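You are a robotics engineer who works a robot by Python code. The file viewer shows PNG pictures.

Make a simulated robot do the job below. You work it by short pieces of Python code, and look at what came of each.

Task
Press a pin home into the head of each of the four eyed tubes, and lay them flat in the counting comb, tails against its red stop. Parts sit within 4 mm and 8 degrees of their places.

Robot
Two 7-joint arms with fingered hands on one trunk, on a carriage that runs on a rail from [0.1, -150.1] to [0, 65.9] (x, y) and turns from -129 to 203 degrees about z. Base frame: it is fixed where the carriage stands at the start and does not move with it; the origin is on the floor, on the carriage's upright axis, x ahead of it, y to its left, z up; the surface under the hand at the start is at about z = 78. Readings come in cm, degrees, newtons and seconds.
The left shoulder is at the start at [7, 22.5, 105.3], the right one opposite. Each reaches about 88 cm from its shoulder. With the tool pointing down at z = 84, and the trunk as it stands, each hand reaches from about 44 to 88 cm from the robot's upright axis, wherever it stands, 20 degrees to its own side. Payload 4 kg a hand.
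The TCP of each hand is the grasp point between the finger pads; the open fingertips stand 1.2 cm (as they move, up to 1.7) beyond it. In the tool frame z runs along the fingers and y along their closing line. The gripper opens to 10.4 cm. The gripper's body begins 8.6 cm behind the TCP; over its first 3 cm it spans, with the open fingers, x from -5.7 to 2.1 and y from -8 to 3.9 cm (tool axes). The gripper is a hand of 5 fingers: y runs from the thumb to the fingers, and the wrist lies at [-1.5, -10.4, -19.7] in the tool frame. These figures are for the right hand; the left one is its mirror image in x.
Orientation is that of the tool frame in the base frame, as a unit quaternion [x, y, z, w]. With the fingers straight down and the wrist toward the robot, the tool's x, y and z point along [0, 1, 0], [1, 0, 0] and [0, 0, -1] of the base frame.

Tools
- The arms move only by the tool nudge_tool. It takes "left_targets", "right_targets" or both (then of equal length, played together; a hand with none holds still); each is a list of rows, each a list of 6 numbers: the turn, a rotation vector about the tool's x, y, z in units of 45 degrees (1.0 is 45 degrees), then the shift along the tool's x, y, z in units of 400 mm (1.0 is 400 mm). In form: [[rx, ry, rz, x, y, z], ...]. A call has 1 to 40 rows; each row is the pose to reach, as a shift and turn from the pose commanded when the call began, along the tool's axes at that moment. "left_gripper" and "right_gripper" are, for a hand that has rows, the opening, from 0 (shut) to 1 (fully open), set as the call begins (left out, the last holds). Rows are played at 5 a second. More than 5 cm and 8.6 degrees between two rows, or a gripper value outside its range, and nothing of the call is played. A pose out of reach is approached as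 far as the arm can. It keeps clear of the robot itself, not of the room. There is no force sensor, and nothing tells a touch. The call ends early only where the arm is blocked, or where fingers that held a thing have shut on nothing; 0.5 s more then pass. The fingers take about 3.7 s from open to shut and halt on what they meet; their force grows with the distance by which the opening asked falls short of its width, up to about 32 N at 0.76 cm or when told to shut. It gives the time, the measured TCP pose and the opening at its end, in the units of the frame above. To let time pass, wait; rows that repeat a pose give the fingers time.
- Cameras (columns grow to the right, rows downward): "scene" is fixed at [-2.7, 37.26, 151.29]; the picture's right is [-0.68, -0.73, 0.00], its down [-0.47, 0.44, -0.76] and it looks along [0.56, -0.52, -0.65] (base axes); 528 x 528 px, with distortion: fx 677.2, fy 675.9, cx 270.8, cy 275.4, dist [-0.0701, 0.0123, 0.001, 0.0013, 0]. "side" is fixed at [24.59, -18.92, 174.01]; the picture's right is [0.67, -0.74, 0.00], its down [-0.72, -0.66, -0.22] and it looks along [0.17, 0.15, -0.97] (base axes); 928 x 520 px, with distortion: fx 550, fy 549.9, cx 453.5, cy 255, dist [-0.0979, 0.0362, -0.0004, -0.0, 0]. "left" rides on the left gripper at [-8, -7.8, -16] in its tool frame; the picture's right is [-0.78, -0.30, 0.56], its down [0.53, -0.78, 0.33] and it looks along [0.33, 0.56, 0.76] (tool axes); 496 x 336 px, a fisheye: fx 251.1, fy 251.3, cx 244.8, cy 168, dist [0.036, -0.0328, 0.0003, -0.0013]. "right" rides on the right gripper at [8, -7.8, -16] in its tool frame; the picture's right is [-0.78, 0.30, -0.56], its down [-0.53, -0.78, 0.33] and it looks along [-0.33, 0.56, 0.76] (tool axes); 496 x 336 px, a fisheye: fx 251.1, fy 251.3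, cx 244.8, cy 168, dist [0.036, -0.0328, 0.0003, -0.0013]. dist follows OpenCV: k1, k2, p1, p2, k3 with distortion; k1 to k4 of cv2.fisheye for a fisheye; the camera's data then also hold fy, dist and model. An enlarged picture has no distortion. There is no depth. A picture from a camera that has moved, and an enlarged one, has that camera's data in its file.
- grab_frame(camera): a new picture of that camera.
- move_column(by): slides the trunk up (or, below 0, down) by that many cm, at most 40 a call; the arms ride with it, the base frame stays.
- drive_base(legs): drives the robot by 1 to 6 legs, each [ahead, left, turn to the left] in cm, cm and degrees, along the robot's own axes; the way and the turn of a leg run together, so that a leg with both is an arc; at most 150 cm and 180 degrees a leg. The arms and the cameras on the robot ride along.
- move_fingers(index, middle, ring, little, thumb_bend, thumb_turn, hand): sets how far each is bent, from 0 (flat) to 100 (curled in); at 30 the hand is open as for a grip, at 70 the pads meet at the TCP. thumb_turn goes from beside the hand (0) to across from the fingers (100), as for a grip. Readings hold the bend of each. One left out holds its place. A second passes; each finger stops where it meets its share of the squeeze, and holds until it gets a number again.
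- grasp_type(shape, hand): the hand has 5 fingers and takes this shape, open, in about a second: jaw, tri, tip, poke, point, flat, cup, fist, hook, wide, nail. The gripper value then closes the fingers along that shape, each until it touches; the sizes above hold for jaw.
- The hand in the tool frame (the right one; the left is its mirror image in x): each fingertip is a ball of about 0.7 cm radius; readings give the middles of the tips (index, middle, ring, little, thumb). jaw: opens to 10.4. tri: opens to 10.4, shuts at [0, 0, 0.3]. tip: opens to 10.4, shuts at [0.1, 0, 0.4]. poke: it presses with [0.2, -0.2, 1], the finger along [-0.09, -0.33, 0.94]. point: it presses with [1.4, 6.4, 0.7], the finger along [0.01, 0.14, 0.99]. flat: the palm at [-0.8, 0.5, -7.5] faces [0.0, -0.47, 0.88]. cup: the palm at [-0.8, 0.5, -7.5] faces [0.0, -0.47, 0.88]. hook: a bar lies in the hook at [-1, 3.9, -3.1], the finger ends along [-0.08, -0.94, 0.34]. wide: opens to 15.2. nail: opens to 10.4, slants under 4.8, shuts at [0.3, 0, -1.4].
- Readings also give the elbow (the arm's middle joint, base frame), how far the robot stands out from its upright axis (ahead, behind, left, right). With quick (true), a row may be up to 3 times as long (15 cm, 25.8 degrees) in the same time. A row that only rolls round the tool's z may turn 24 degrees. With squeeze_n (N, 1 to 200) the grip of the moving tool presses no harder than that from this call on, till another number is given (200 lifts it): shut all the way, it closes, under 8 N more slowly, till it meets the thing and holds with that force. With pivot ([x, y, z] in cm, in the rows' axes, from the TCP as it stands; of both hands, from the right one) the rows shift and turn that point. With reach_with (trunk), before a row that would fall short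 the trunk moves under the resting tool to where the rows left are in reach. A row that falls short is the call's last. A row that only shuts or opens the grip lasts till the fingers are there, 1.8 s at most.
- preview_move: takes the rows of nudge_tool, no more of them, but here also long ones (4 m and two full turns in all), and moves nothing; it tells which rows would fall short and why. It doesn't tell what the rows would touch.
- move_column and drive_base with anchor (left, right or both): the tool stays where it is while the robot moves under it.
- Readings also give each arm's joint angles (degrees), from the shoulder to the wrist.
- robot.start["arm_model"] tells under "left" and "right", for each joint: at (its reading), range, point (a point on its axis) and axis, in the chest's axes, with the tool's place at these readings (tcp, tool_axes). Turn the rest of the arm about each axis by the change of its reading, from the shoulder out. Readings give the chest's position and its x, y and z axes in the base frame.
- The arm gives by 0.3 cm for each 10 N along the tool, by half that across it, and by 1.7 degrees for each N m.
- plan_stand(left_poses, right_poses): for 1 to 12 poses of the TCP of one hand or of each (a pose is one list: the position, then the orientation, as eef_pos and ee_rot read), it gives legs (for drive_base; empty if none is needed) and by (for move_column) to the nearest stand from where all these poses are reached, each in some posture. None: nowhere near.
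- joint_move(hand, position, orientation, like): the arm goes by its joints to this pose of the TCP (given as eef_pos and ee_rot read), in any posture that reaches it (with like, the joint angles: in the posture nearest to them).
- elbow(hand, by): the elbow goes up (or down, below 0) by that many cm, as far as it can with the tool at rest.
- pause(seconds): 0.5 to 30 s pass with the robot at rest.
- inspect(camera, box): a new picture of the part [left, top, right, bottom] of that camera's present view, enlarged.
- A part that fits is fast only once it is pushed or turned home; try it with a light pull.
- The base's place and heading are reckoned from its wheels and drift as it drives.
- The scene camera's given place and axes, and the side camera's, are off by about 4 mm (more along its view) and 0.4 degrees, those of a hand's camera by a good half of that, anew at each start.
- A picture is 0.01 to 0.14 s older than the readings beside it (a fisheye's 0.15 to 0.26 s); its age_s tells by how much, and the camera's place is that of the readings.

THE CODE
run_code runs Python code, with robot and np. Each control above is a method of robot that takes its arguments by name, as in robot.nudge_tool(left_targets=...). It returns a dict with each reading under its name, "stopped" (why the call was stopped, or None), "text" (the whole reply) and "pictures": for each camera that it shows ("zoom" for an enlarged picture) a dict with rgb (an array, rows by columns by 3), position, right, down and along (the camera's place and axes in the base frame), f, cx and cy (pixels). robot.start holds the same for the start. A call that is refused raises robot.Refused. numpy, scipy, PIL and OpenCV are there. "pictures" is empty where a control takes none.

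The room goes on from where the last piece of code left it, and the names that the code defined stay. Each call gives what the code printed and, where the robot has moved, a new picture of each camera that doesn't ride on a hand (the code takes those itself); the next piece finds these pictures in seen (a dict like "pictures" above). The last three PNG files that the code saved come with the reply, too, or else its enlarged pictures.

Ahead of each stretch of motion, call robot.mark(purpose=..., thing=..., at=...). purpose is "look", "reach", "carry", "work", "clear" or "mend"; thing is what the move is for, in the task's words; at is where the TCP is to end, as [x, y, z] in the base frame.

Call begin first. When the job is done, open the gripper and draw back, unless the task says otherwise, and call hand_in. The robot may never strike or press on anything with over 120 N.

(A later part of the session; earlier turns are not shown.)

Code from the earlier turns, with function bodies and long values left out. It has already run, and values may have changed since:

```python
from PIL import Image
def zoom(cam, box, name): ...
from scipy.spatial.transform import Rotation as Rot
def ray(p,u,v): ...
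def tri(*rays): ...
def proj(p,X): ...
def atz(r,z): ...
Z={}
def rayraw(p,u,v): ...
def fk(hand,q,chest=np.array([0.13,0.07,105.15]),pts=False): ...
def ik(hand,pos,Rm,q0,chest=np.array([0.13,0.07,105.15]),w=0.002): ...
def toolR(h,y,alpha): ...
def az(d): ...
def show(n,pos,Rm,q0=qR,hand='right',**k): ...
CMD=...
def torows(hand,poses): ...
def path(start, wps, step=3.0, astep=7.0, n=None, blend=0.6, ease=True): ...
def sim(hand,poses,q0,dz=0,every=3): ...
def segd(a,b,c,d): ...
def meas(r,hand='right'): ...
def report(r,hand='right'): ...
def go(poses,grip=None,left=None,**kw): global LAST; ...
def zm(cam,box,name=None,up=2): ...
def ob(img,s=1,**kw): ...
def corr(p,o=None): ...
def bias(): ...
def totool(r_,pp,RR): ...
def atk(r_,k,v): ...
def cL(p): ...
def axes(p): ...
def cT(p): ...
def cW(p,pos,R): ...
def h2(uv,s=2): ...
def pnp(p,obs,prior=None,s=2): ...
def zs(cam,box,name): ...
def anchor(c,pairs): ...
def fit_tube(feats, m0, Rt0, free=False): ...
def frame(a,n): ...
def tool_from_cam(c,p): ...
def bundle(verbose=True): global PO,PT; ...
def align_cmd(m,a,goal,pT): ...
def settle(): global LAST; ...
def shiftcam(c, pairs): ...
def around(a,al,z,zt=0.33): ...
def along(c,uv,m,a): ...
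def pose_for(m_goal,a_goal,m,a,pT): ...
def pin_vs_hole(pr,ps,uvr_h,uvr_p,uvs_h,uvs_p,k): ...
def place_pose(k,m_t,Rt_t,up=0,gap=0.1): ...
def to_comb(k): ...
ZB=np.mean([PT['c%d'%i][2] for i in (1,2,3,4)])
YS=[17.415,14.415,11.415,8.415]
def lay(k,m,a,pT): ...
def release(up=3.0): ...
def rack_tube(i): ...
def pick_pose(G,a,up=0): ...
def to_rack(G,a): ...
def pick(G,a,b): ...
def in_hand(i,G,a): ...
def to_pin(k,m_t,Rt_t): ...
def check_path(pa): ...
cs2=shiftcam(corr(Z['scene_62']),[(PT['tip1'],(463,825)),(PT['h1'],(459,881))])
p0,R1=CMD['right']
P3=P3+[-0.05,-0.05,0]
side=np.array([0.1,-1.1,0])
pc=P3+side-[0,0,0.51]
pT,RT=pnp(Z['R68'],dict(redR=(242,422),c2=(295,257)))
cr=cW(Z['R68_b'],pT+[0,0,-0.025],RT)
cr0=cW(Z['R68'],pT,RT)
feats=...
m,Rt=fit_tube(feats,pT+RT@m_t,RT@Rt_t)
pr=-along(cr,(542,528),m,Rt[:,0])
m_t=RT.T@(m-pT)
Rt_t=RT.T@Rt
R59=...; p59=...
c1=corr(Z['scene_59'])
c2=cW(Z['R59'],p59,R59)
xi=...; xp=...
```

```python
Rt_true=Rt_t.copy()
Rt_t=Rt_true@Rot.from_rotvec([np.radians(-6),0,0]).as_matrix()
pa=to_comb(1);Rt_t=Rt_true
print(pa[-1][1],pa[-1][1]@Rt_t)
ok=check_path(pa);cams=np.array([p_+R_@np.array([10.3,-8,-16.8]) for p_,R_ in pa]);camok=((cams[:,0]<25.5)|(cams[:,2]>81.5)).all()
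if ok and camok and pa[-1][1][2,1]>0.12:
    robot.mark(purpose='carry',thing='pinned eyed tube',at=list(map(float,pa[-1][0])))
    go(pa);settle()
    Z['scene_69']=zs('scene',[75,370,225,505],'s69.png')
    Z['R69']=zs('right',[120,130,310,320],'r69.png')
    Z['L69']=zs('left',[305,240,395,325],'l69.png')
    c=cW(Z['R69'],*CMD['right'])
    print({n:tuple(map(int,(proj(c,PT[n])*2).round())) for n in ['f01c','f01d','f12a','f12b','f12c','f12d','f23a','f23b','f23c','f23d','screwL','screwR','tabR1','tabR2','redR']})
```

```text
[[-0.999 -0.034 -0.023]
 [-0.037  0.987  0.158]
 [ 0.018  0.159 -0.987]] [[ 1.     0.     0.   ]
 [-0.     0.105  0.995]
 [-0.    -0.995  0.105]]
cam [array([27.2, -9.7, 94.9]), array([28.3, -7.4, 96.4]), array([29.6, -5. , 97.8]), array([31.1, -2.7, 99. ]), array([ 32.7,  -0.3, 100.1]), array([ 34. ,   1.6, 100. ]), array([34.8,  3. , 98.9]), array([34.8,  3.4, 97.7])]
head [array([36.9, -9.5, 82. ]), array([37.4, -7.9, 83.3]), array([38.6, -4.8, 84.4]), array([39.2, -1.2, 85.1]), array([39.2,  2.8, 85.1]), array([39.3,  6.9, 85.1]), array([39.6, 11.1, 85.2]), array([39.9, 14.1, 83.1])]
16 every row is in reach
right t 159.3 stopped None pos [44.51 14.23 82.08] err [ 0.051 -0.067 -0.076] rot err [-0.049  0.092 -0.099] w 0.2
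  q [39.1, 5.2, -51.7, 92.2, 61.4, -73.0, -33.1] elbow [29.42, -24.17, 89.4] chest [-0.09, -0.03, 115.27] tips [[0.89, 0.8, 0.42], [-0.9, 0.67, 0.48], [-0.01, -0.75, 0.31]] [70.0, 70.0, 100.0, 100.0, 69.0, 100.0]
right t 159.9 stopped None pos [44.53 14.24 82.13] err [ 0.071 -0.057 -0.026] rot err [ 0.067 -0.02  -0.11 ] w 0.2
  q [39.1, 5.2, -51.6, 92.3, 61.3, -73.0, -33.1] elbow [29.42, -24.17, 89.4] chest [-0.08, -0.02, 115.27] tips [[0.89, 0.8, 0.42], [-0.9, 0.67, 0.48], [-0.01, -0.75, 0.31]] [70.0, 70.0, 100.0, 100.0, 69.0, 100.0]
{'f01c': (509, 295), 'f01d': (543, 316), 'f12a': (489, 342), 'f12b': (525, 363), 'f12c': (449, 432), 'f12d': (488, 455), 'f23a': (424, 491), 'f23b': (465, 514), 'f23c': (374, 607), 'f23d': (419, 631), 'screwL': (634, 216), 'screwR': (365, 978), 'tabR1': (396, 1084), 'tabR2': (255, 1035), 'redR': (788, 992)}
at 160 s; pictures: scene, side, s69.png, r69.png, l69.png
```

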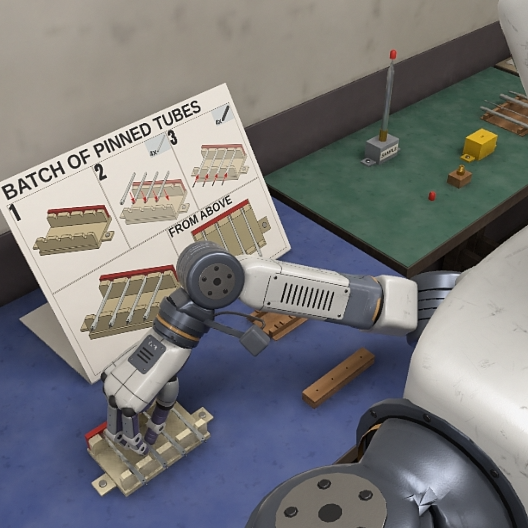

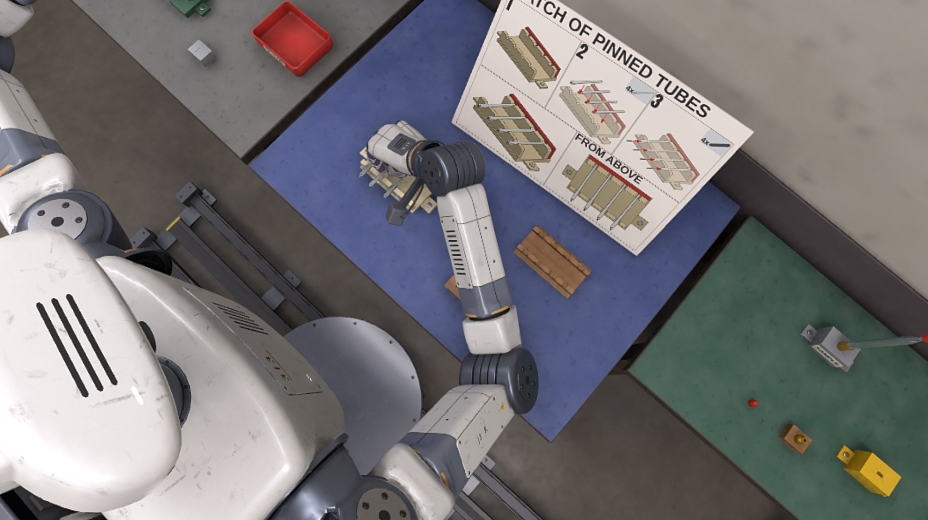

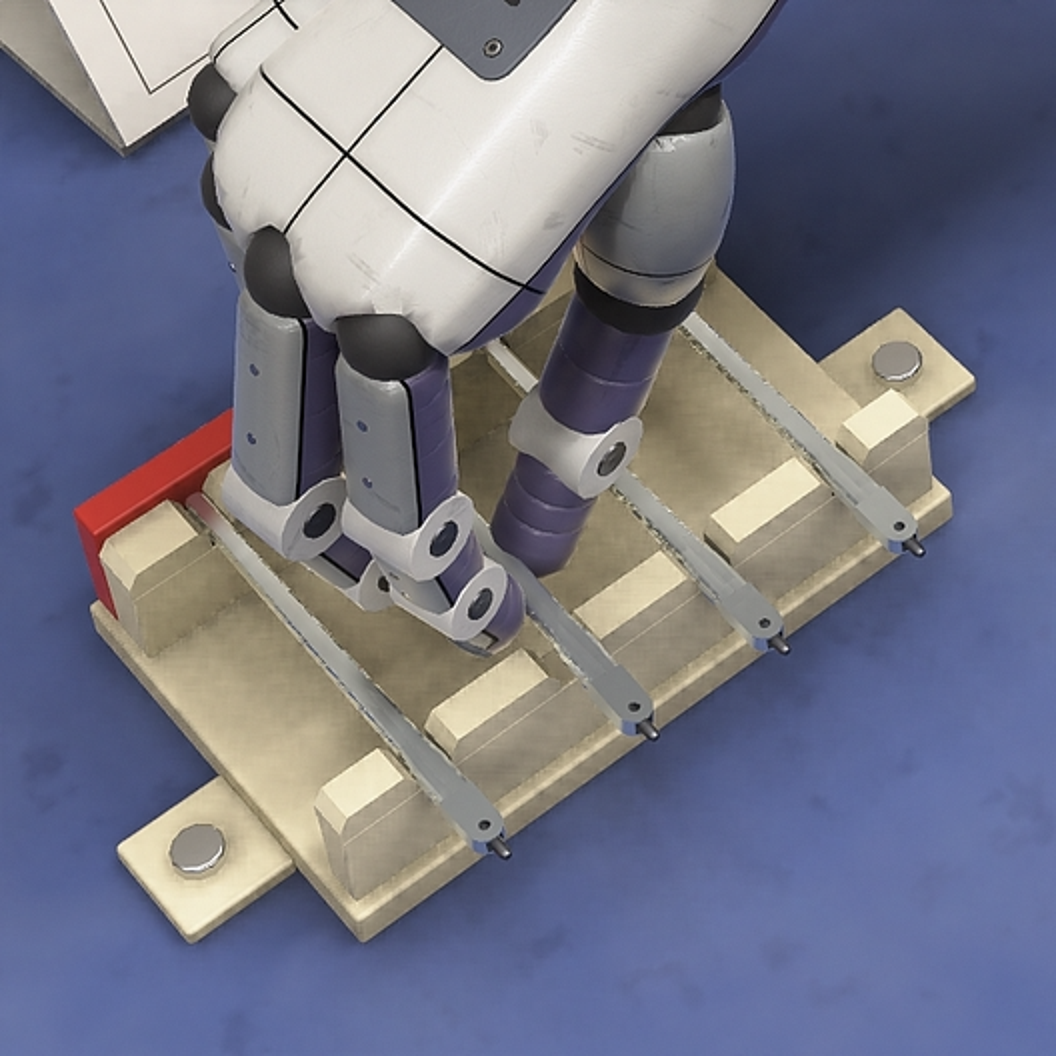

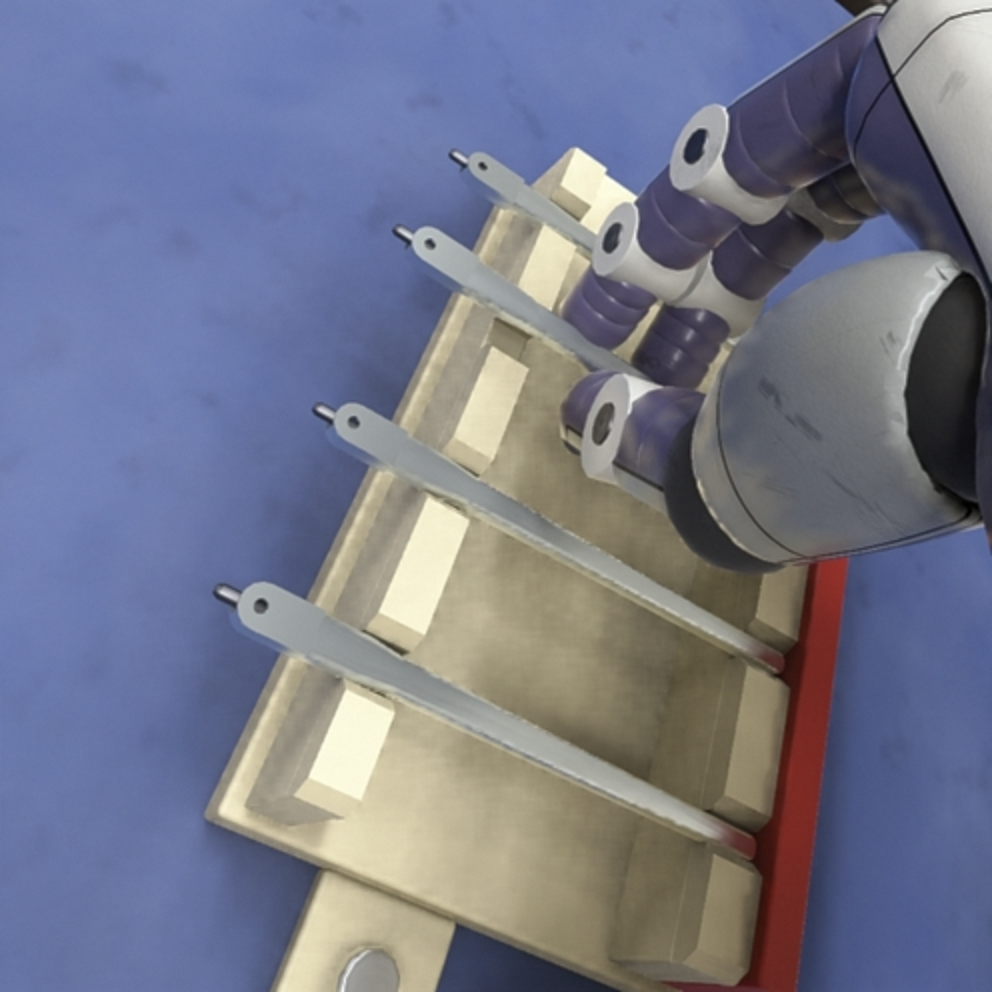

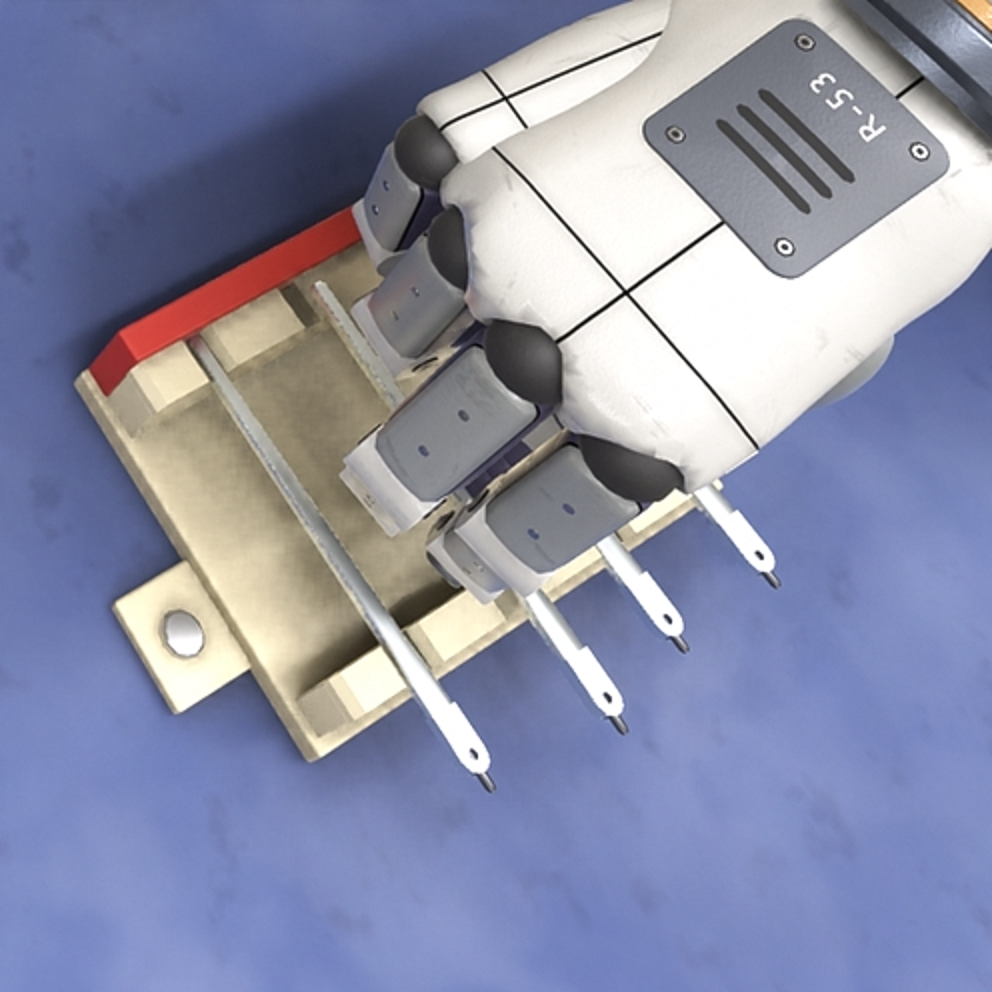

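```python
PT['E0']=np.array([40.58,17.412,81.07]);PT['E3']=np.array([40.58,8.42,81.07])
pT,RT=pnp(Z['R69'],dict(f12a=(492,346),f12b=(529,368),f12c=(452,437),f12d=(492,460),f23a=(427,496),f23b=(469,520),f23c=(378,613),f23d=(423,637),E0=(482,166),E3=(261,605)))
print('pred',pT+RT@m_t,RT@Rt_t[:,0],pT+RT@(m_t+Rt_t[:,0]*9.6))
cr=cW(Z['R69'],pT,RT);cs=corr(Z['scene_69']);cl=cL(Z['L69'])
feats=[(cr,'eye',-1,(430,244)),(cs,'eye',-1,(635,707)),(cl,'eye',-1,(607,697)),(cl,'tail',0,(318,286)),(cr,'line',0,(580,348)),(cs,'line',0,(545,607))]
m,Rt=fit_tube(feats,pT+RT@m_t,RT@Rt_t)
print(m+Rt[:,0]*9.6)
if np.linalg.norm(m-(pT+RT@m_t))<0.3 and np.linalg.norm(Rt[:,0]-RT@Rt_t[:,0])<0.03:
    lay(1,m+[0.01,0,-0.04],Rt[:,0],pT)
    Z['scene_70']=zs('scene',[75,370,225,505],'s70.png')
    Z['R70']=zs('right',[120,130,310,320],'r70.png')
    Z['L70']=zs('left',[305,240,395,325],'l70.png')
```

```text
pnp [-0.052  0.064 -0.057  0.032 -0.025 -0.079] res 0.5994310390807982
pred [39.844 14.486 81.791] [ 1.    -0.001  0.   ] [49.444 14.472 81.795]
res [-0.4 -0.5 -0.3 -0.2  1.2  0.5 -0.8 -1.7 -0.9  0.9] 
mouth [39.837 14.502 81.869] axis [ 0.999 -0.032  0.003] n [ 0.006  0.09  -0.996]
[49.433 14.196 81.899]
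at 160 s; pictures: none, as the robot has not moved
```

```python
lay(1,m+[0.01,0,-0.04],Rt[:,0],pT)
Z['scene_70']=zs('scene',[75,370,225,505],'s70.png')
Z['R70']=zs('right',[120,130,310,320],'r70.png')
Z['L70']=zs('left',[305,240,395,325],'l70.png')
```

```text
right t 161.1 stopped None pos [44.9  14.32 81.15] err [-0.009 -0.036 -0.023] rot err [ 0.098 -0.232  0.017] w 0.2
  q [39.4, 4.8, -51.8, 89.5, 63.2, -72.6, -36.9] elbow [29.42, -23.82, 89.77] chest [-0.09, -0.02, 115.27] tips [[0.89, 0.8, 0.42], [-0.9, 0.67, 0.48], [0.01, -0.76, 0.37]] [70.0, 70.0, 100.0, 100.0, 69.0, 100.0]
right t 161.6 stopped None pos [44.91 14.32 81.16] err [ 0.001 -0.036 -0.013] rot err [ 0.098 -0.232  0.017] w 0.2
  q [39.4, 4.9, -51.8, 89.5, 63.2, -72.6, -36.9] elbow [29.42, -23.82, 89.77] chest [-0.1, -0.02, 115.27] tips [[0.89, 0.8, 0.42], [-0.9, 0.67, 0.48], [0.01, -0.76, 0.37]] [70.0, 70.0, 100.0, 100.0, 69.0, 100.0]
at 162 s; pictures: scene, side, s70.png, r70.png, l70.png
```

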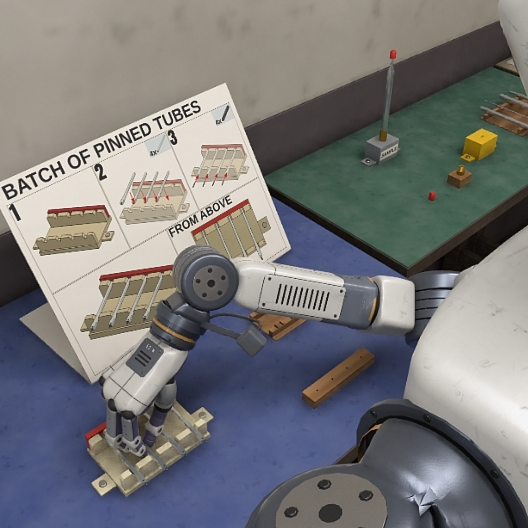

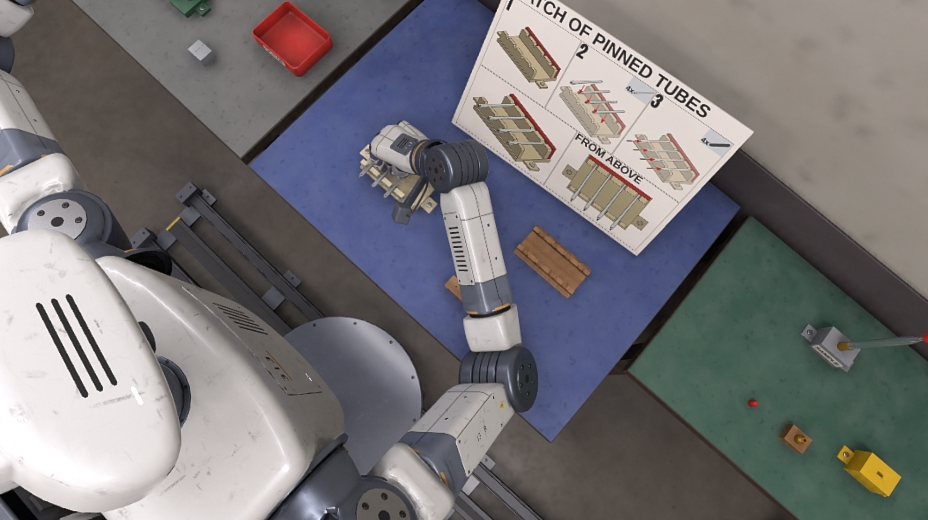

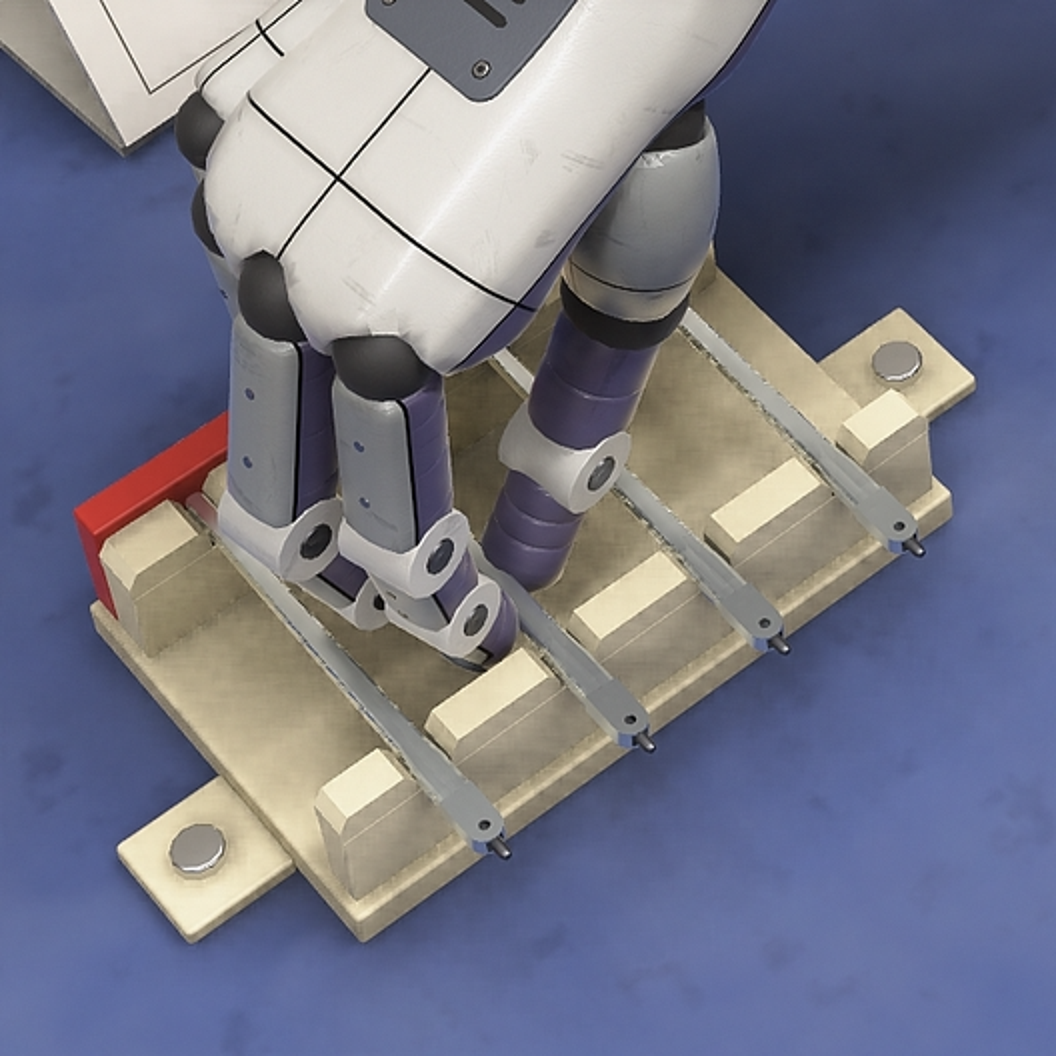

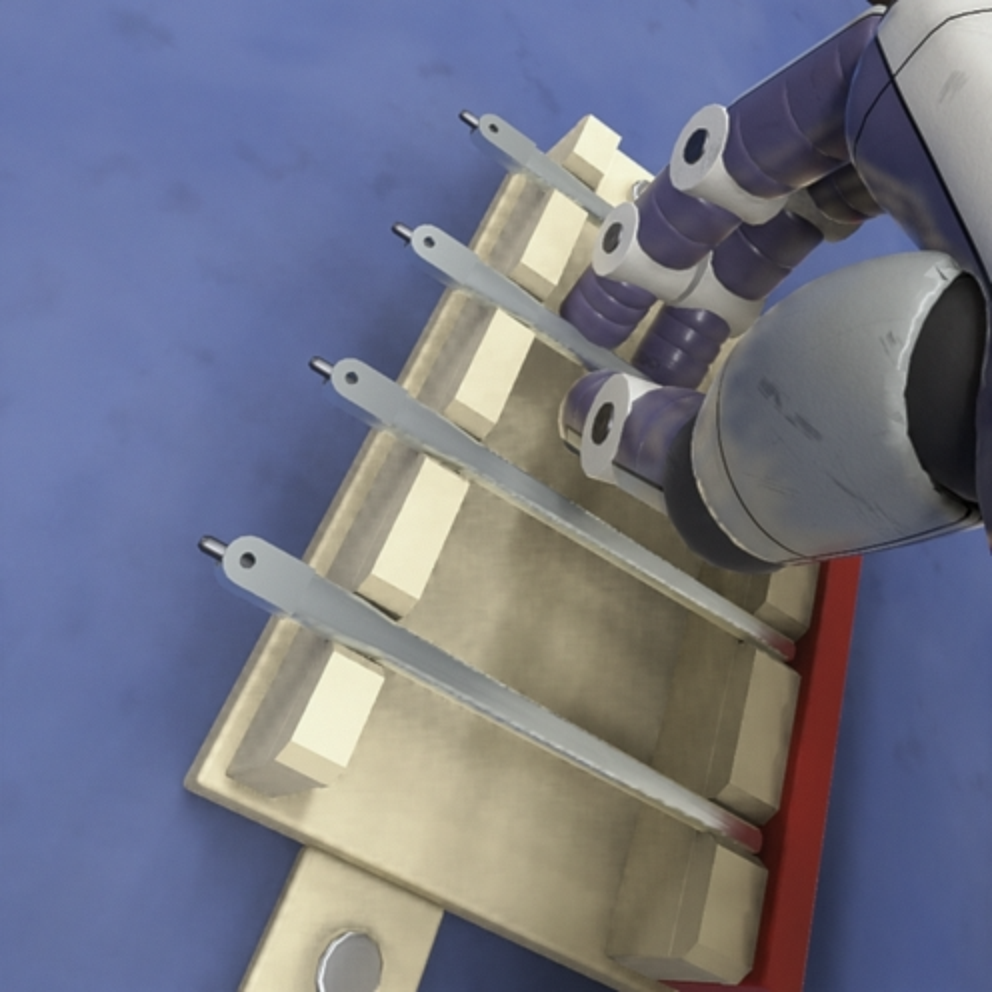

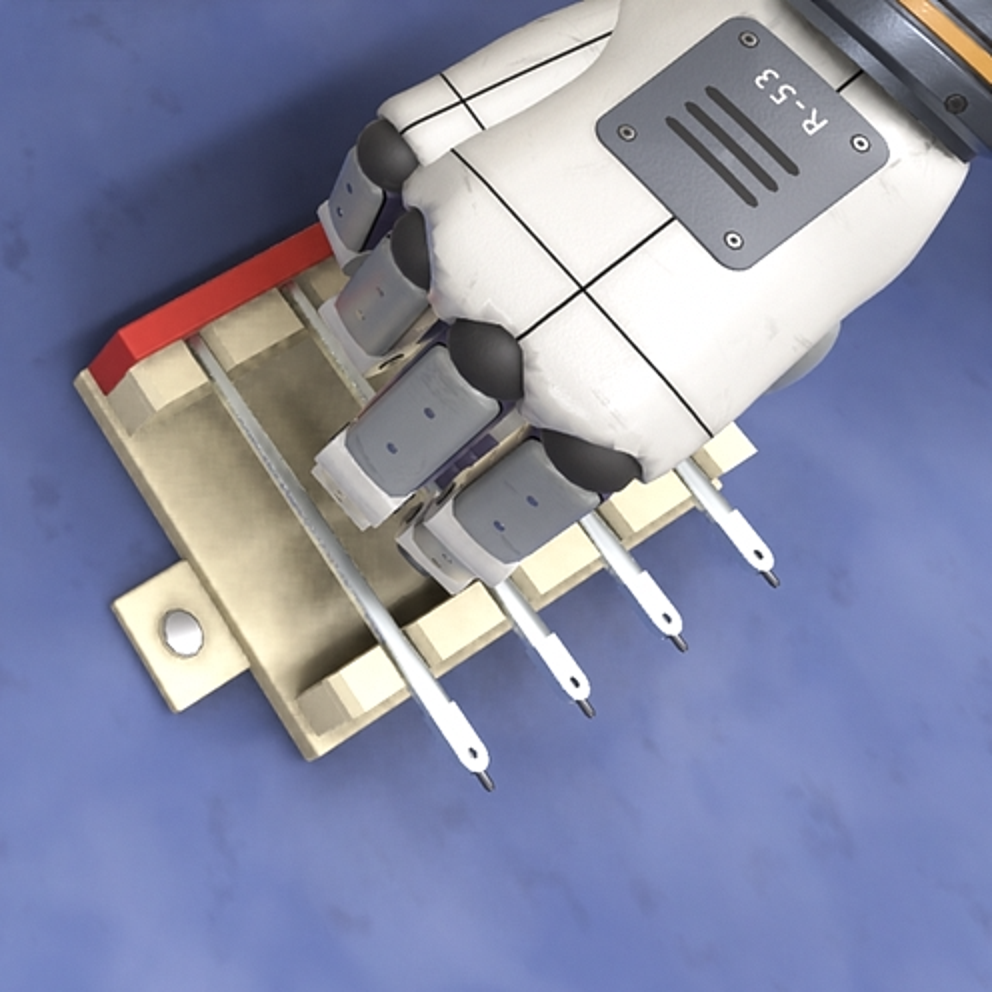

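```python
cs=corr(Z['scene_70']);cl=cL(Z['L70'])
E,e=tri(ray(cs,*h2((630,719))),ray(cl,*h2((575,682))));print(E,e)
if abs(E[0]-40.59)<0.08 and abs(E[2]-81.08)<0.12:
    release()
    Z['scene_71']=zs('scene',[75,370,225,505],'s71.png')
    Z['R71']=zs('right',[120,130,310,320],'r71.png')
    Z['L71']=zs('left',[305,240,395,325],'l71.png')
```

```text
[40.59  14.361 81.073] [0.004383973310529506, 0.004383973310537127]
right t 164.1 stopped None pos [44.96 14.44 84.17] err [ 0.051  0.084 -0.003] rot err [ 0.098 -0.232  0.017] w 1.21
  q [41.8, 4.4, -50.8, 91.5, 63.9, -75.3, -33.8] elbow [30.56, -23.53, 90.7] chest [-0.08, -0.02, 115.27] tips [[0.87, 1.34, 0.39], [-0.84, 1.35, 0.45], [-0.06, -1.39, 0.29]] [65.0, 66.0, 95.0, 96.0, 66.0, 100.0]
at 164 s; pictures: scene, side, s71.png, r71.png, l71.png
```

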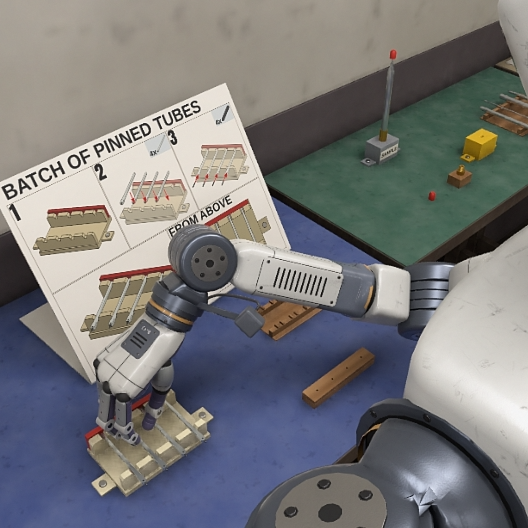

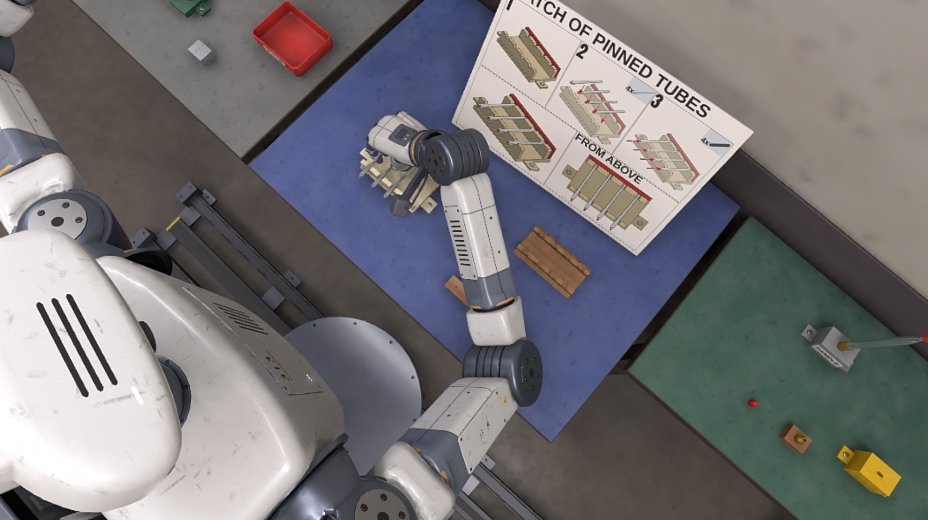

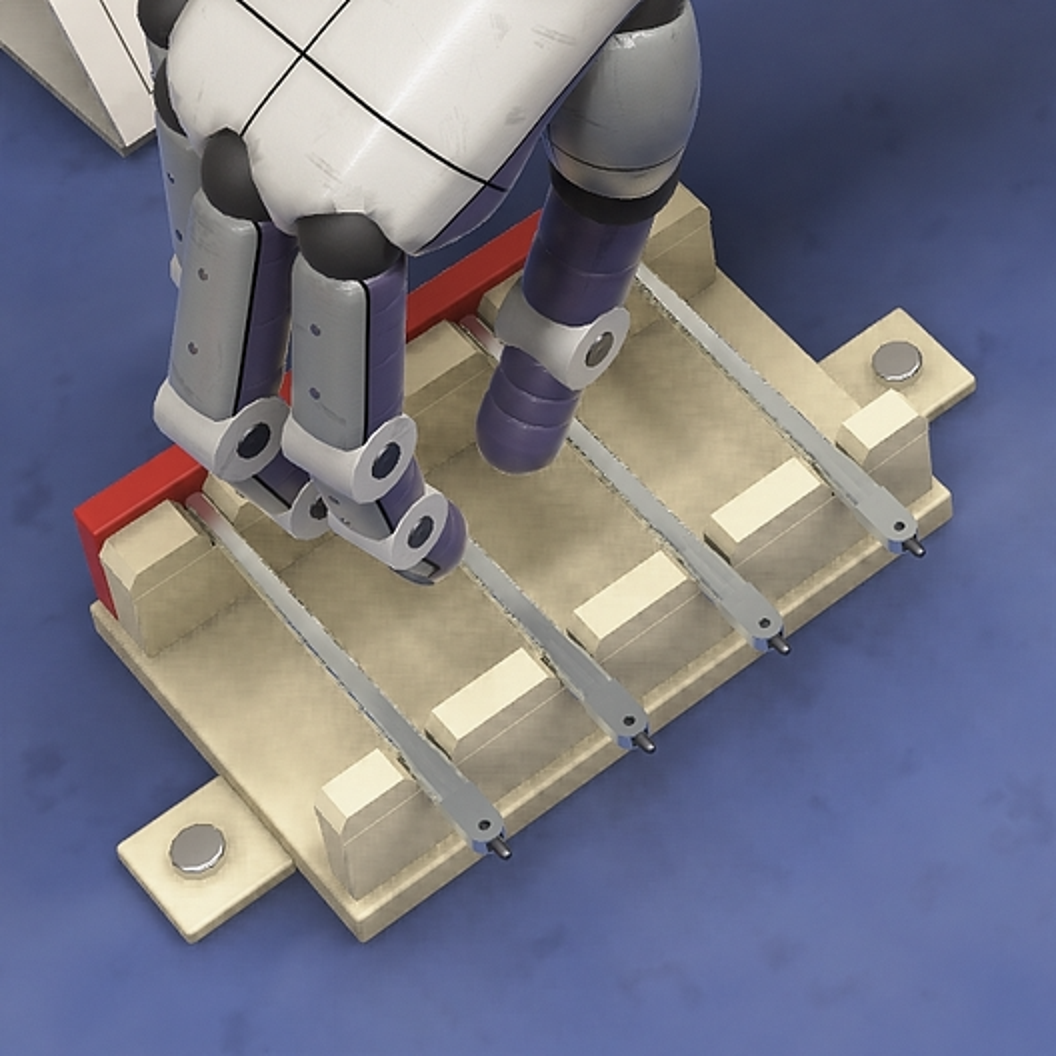

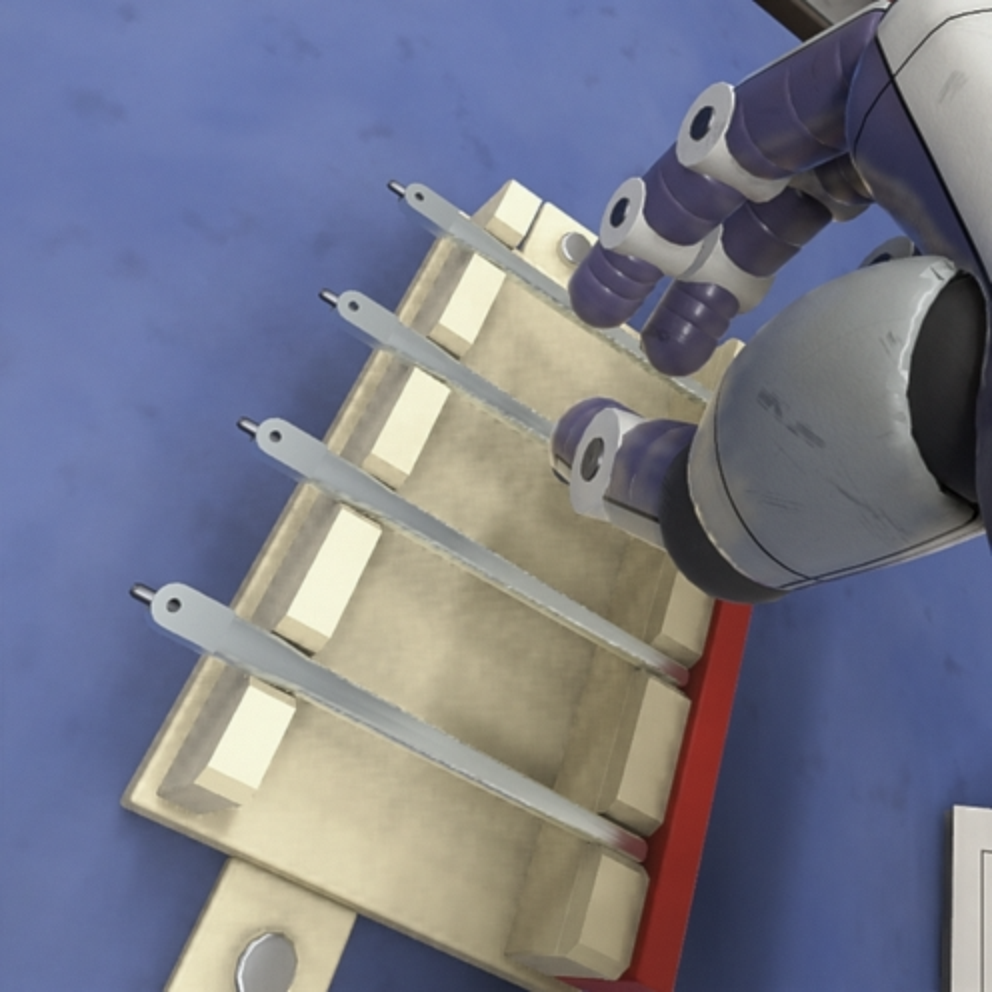

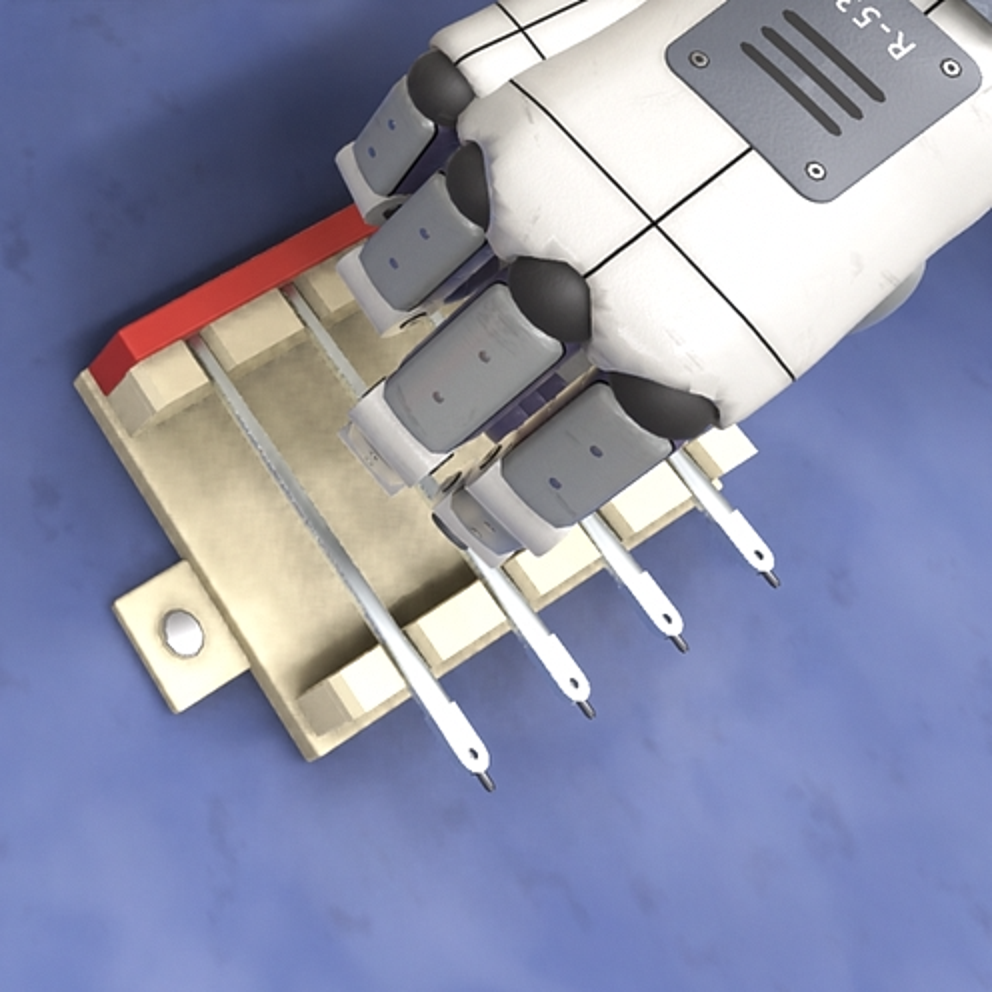

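```python
import cv2
def rect(c,org,ex,ey,W,H,s):
    uu,vv=np.meshgrid(np.arange(W),np.arange(H))
    cs_=np.float32([[0,0],[W,0],[W,H],[0,H]]);d=np.float32([proj(c,org+ex*u/s+ey*v/s) for u,v in cs_])
    return cv2.warpPerspective(c['rgb'],cv2.getPerspectiveTransform(cs_,d),(W,H),flags=cv2.WARP_INVERSE_MAP|cv2.INTER_CUBIC)
rows=[];rows2=[]
for k in range(4):
    u=proj(seen['scene'],np.array([40.6,YS[k],81]))
    c=corr(zm('scene',[int(u[0])-12,int(u[1])-12,int(u[0])+12,int(u[1])+12]))
    rows.append(rect(c,np.array([39.5,YS[k]+0.4,81.07]),np.array([1.,0,0]),np.array([0,-1.,0]),900,320,400))
Image.fromarray(np.vstack(rows)).save('pins.png')
Z['bd4']=zs('side',[590,214,612,230],'bd4.png')
```

```text
at 164 s; pictures: pins.png, bd4.png
```

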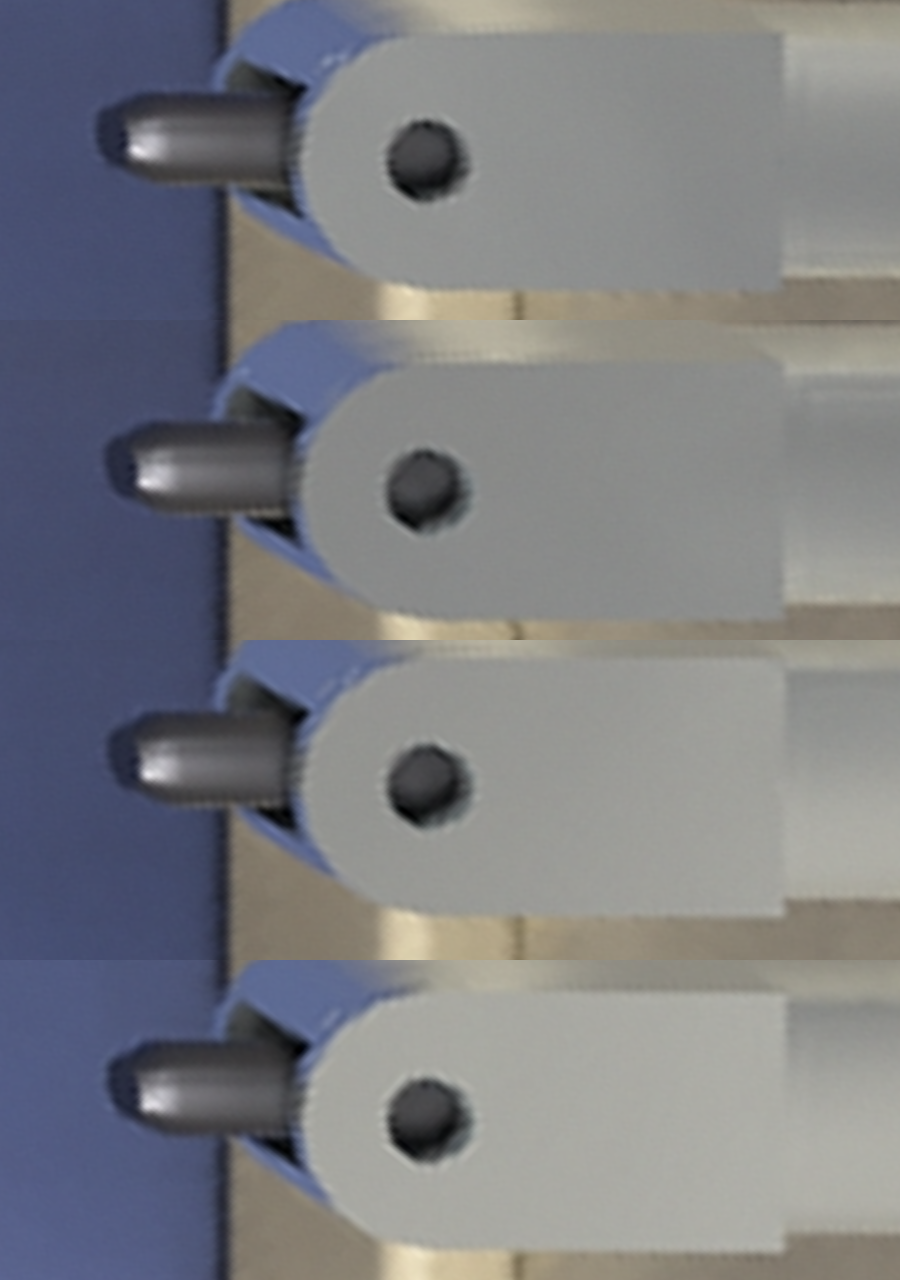

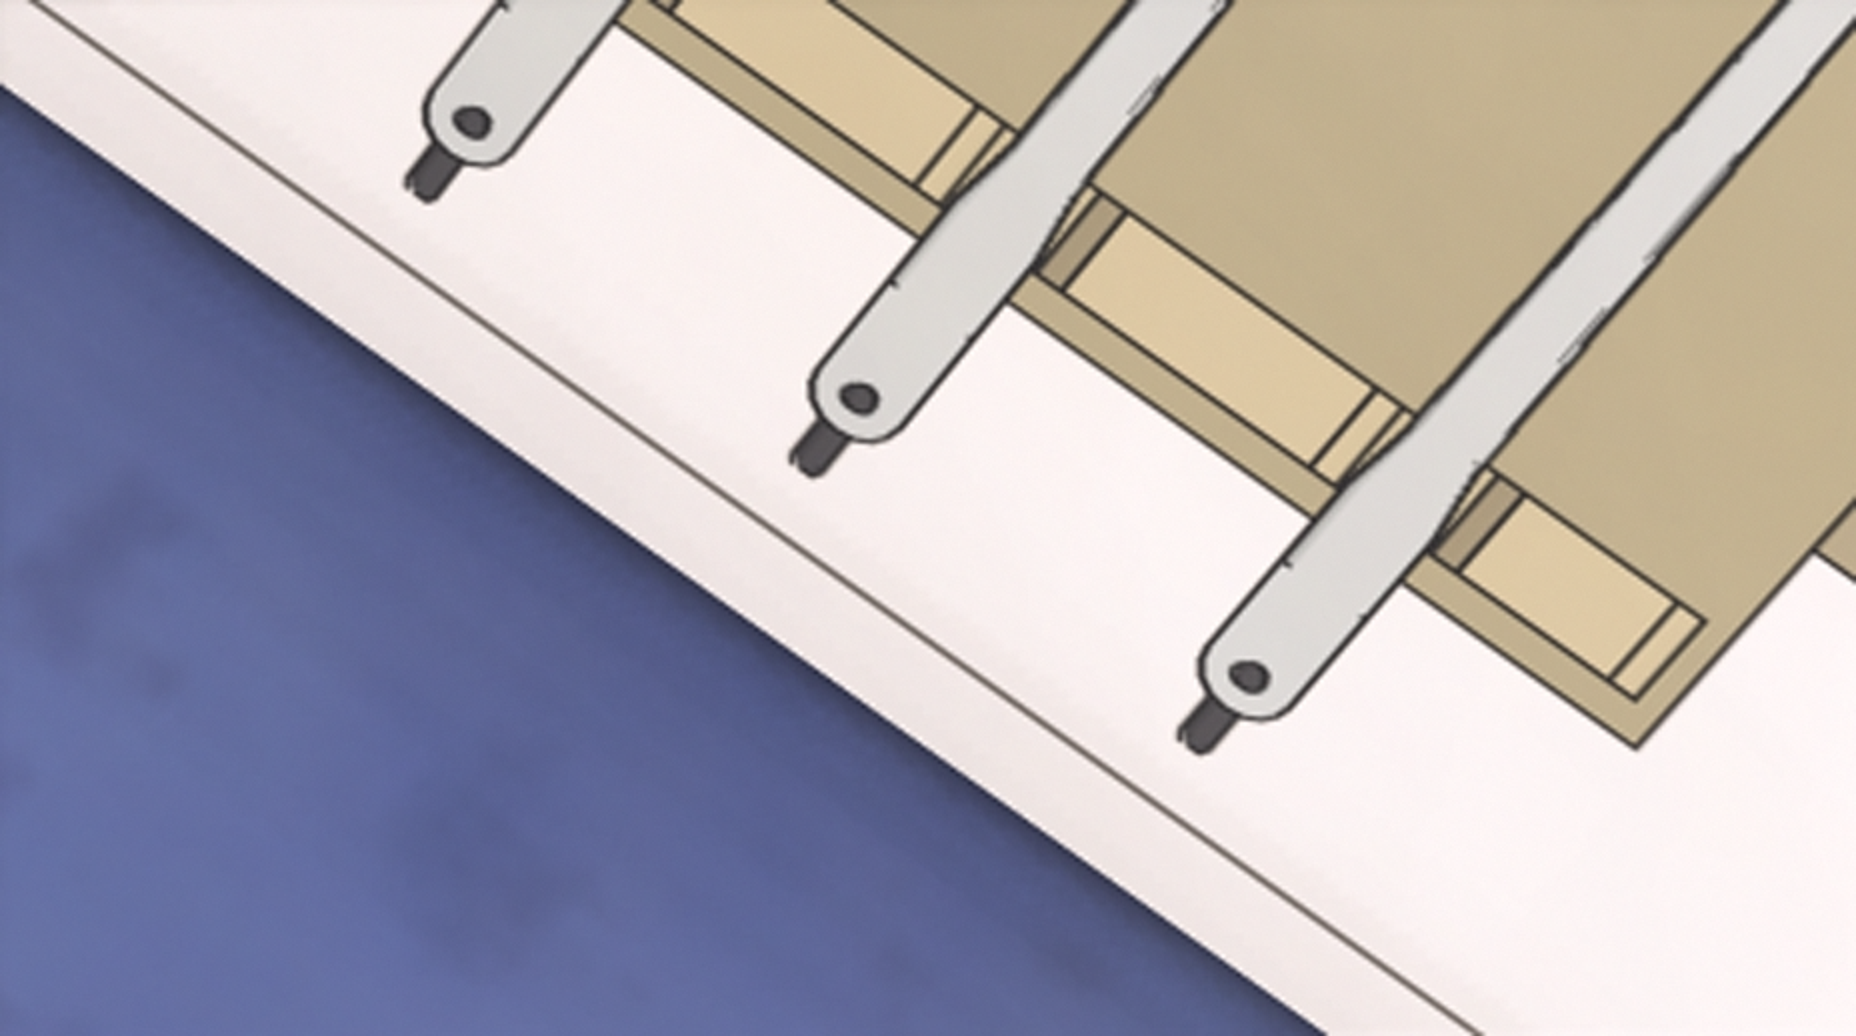

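```python
p0,R0_=CMD['right']
pa=path(CMD['right'],[(p0+[0,-1.5,4],R0_),(np.array([45,-8,95.]),R0_)],step=3.0)
t=robot.preview_move(right_targets=torows('right',pa))['text'];print(len(pa),t.split('\n')[0])
if 'every row is in reach' in t:
    robot.mark(purpose='clear',thing='pinned eyed tubes in the counting comb',at=[45.,-8.,95.])
    go(pa,grip=0.7)
    Z['scene_72']=zs('scene',[75,370,225,505],'s72.png')
    Z['side_72']=zs('side',[345,120,460,220],'d72.png')
    Z['L72']=zs('left',[305,240,395,325],'l72.png')
else: print(t)
```

```text
10 every row is in reach
right t 166.6 stopped None pos [45.19 -7.87 94.9 ] err [ 0.19  0.13 -0.1 ] rot err [ 0.102 -0.346  0.008] w 7.22
  q [44.4, 33.7, -33.2, 110.5, 90.8, -88.2, -36.0] elbow [28.41, -40.37, 95.88] chest [-0.07, -0.01, 115.31] tips [[0.88, 4.3, 0.42], [-0.93, 4.28, 0.36], [0.01, -4.55, 0.34]] [42.0, 42.0, 95.0, 96.0, 42.0, 99.0]
at 167 s; pictures: scene, side, s72.png, d72.png, l72.png
```

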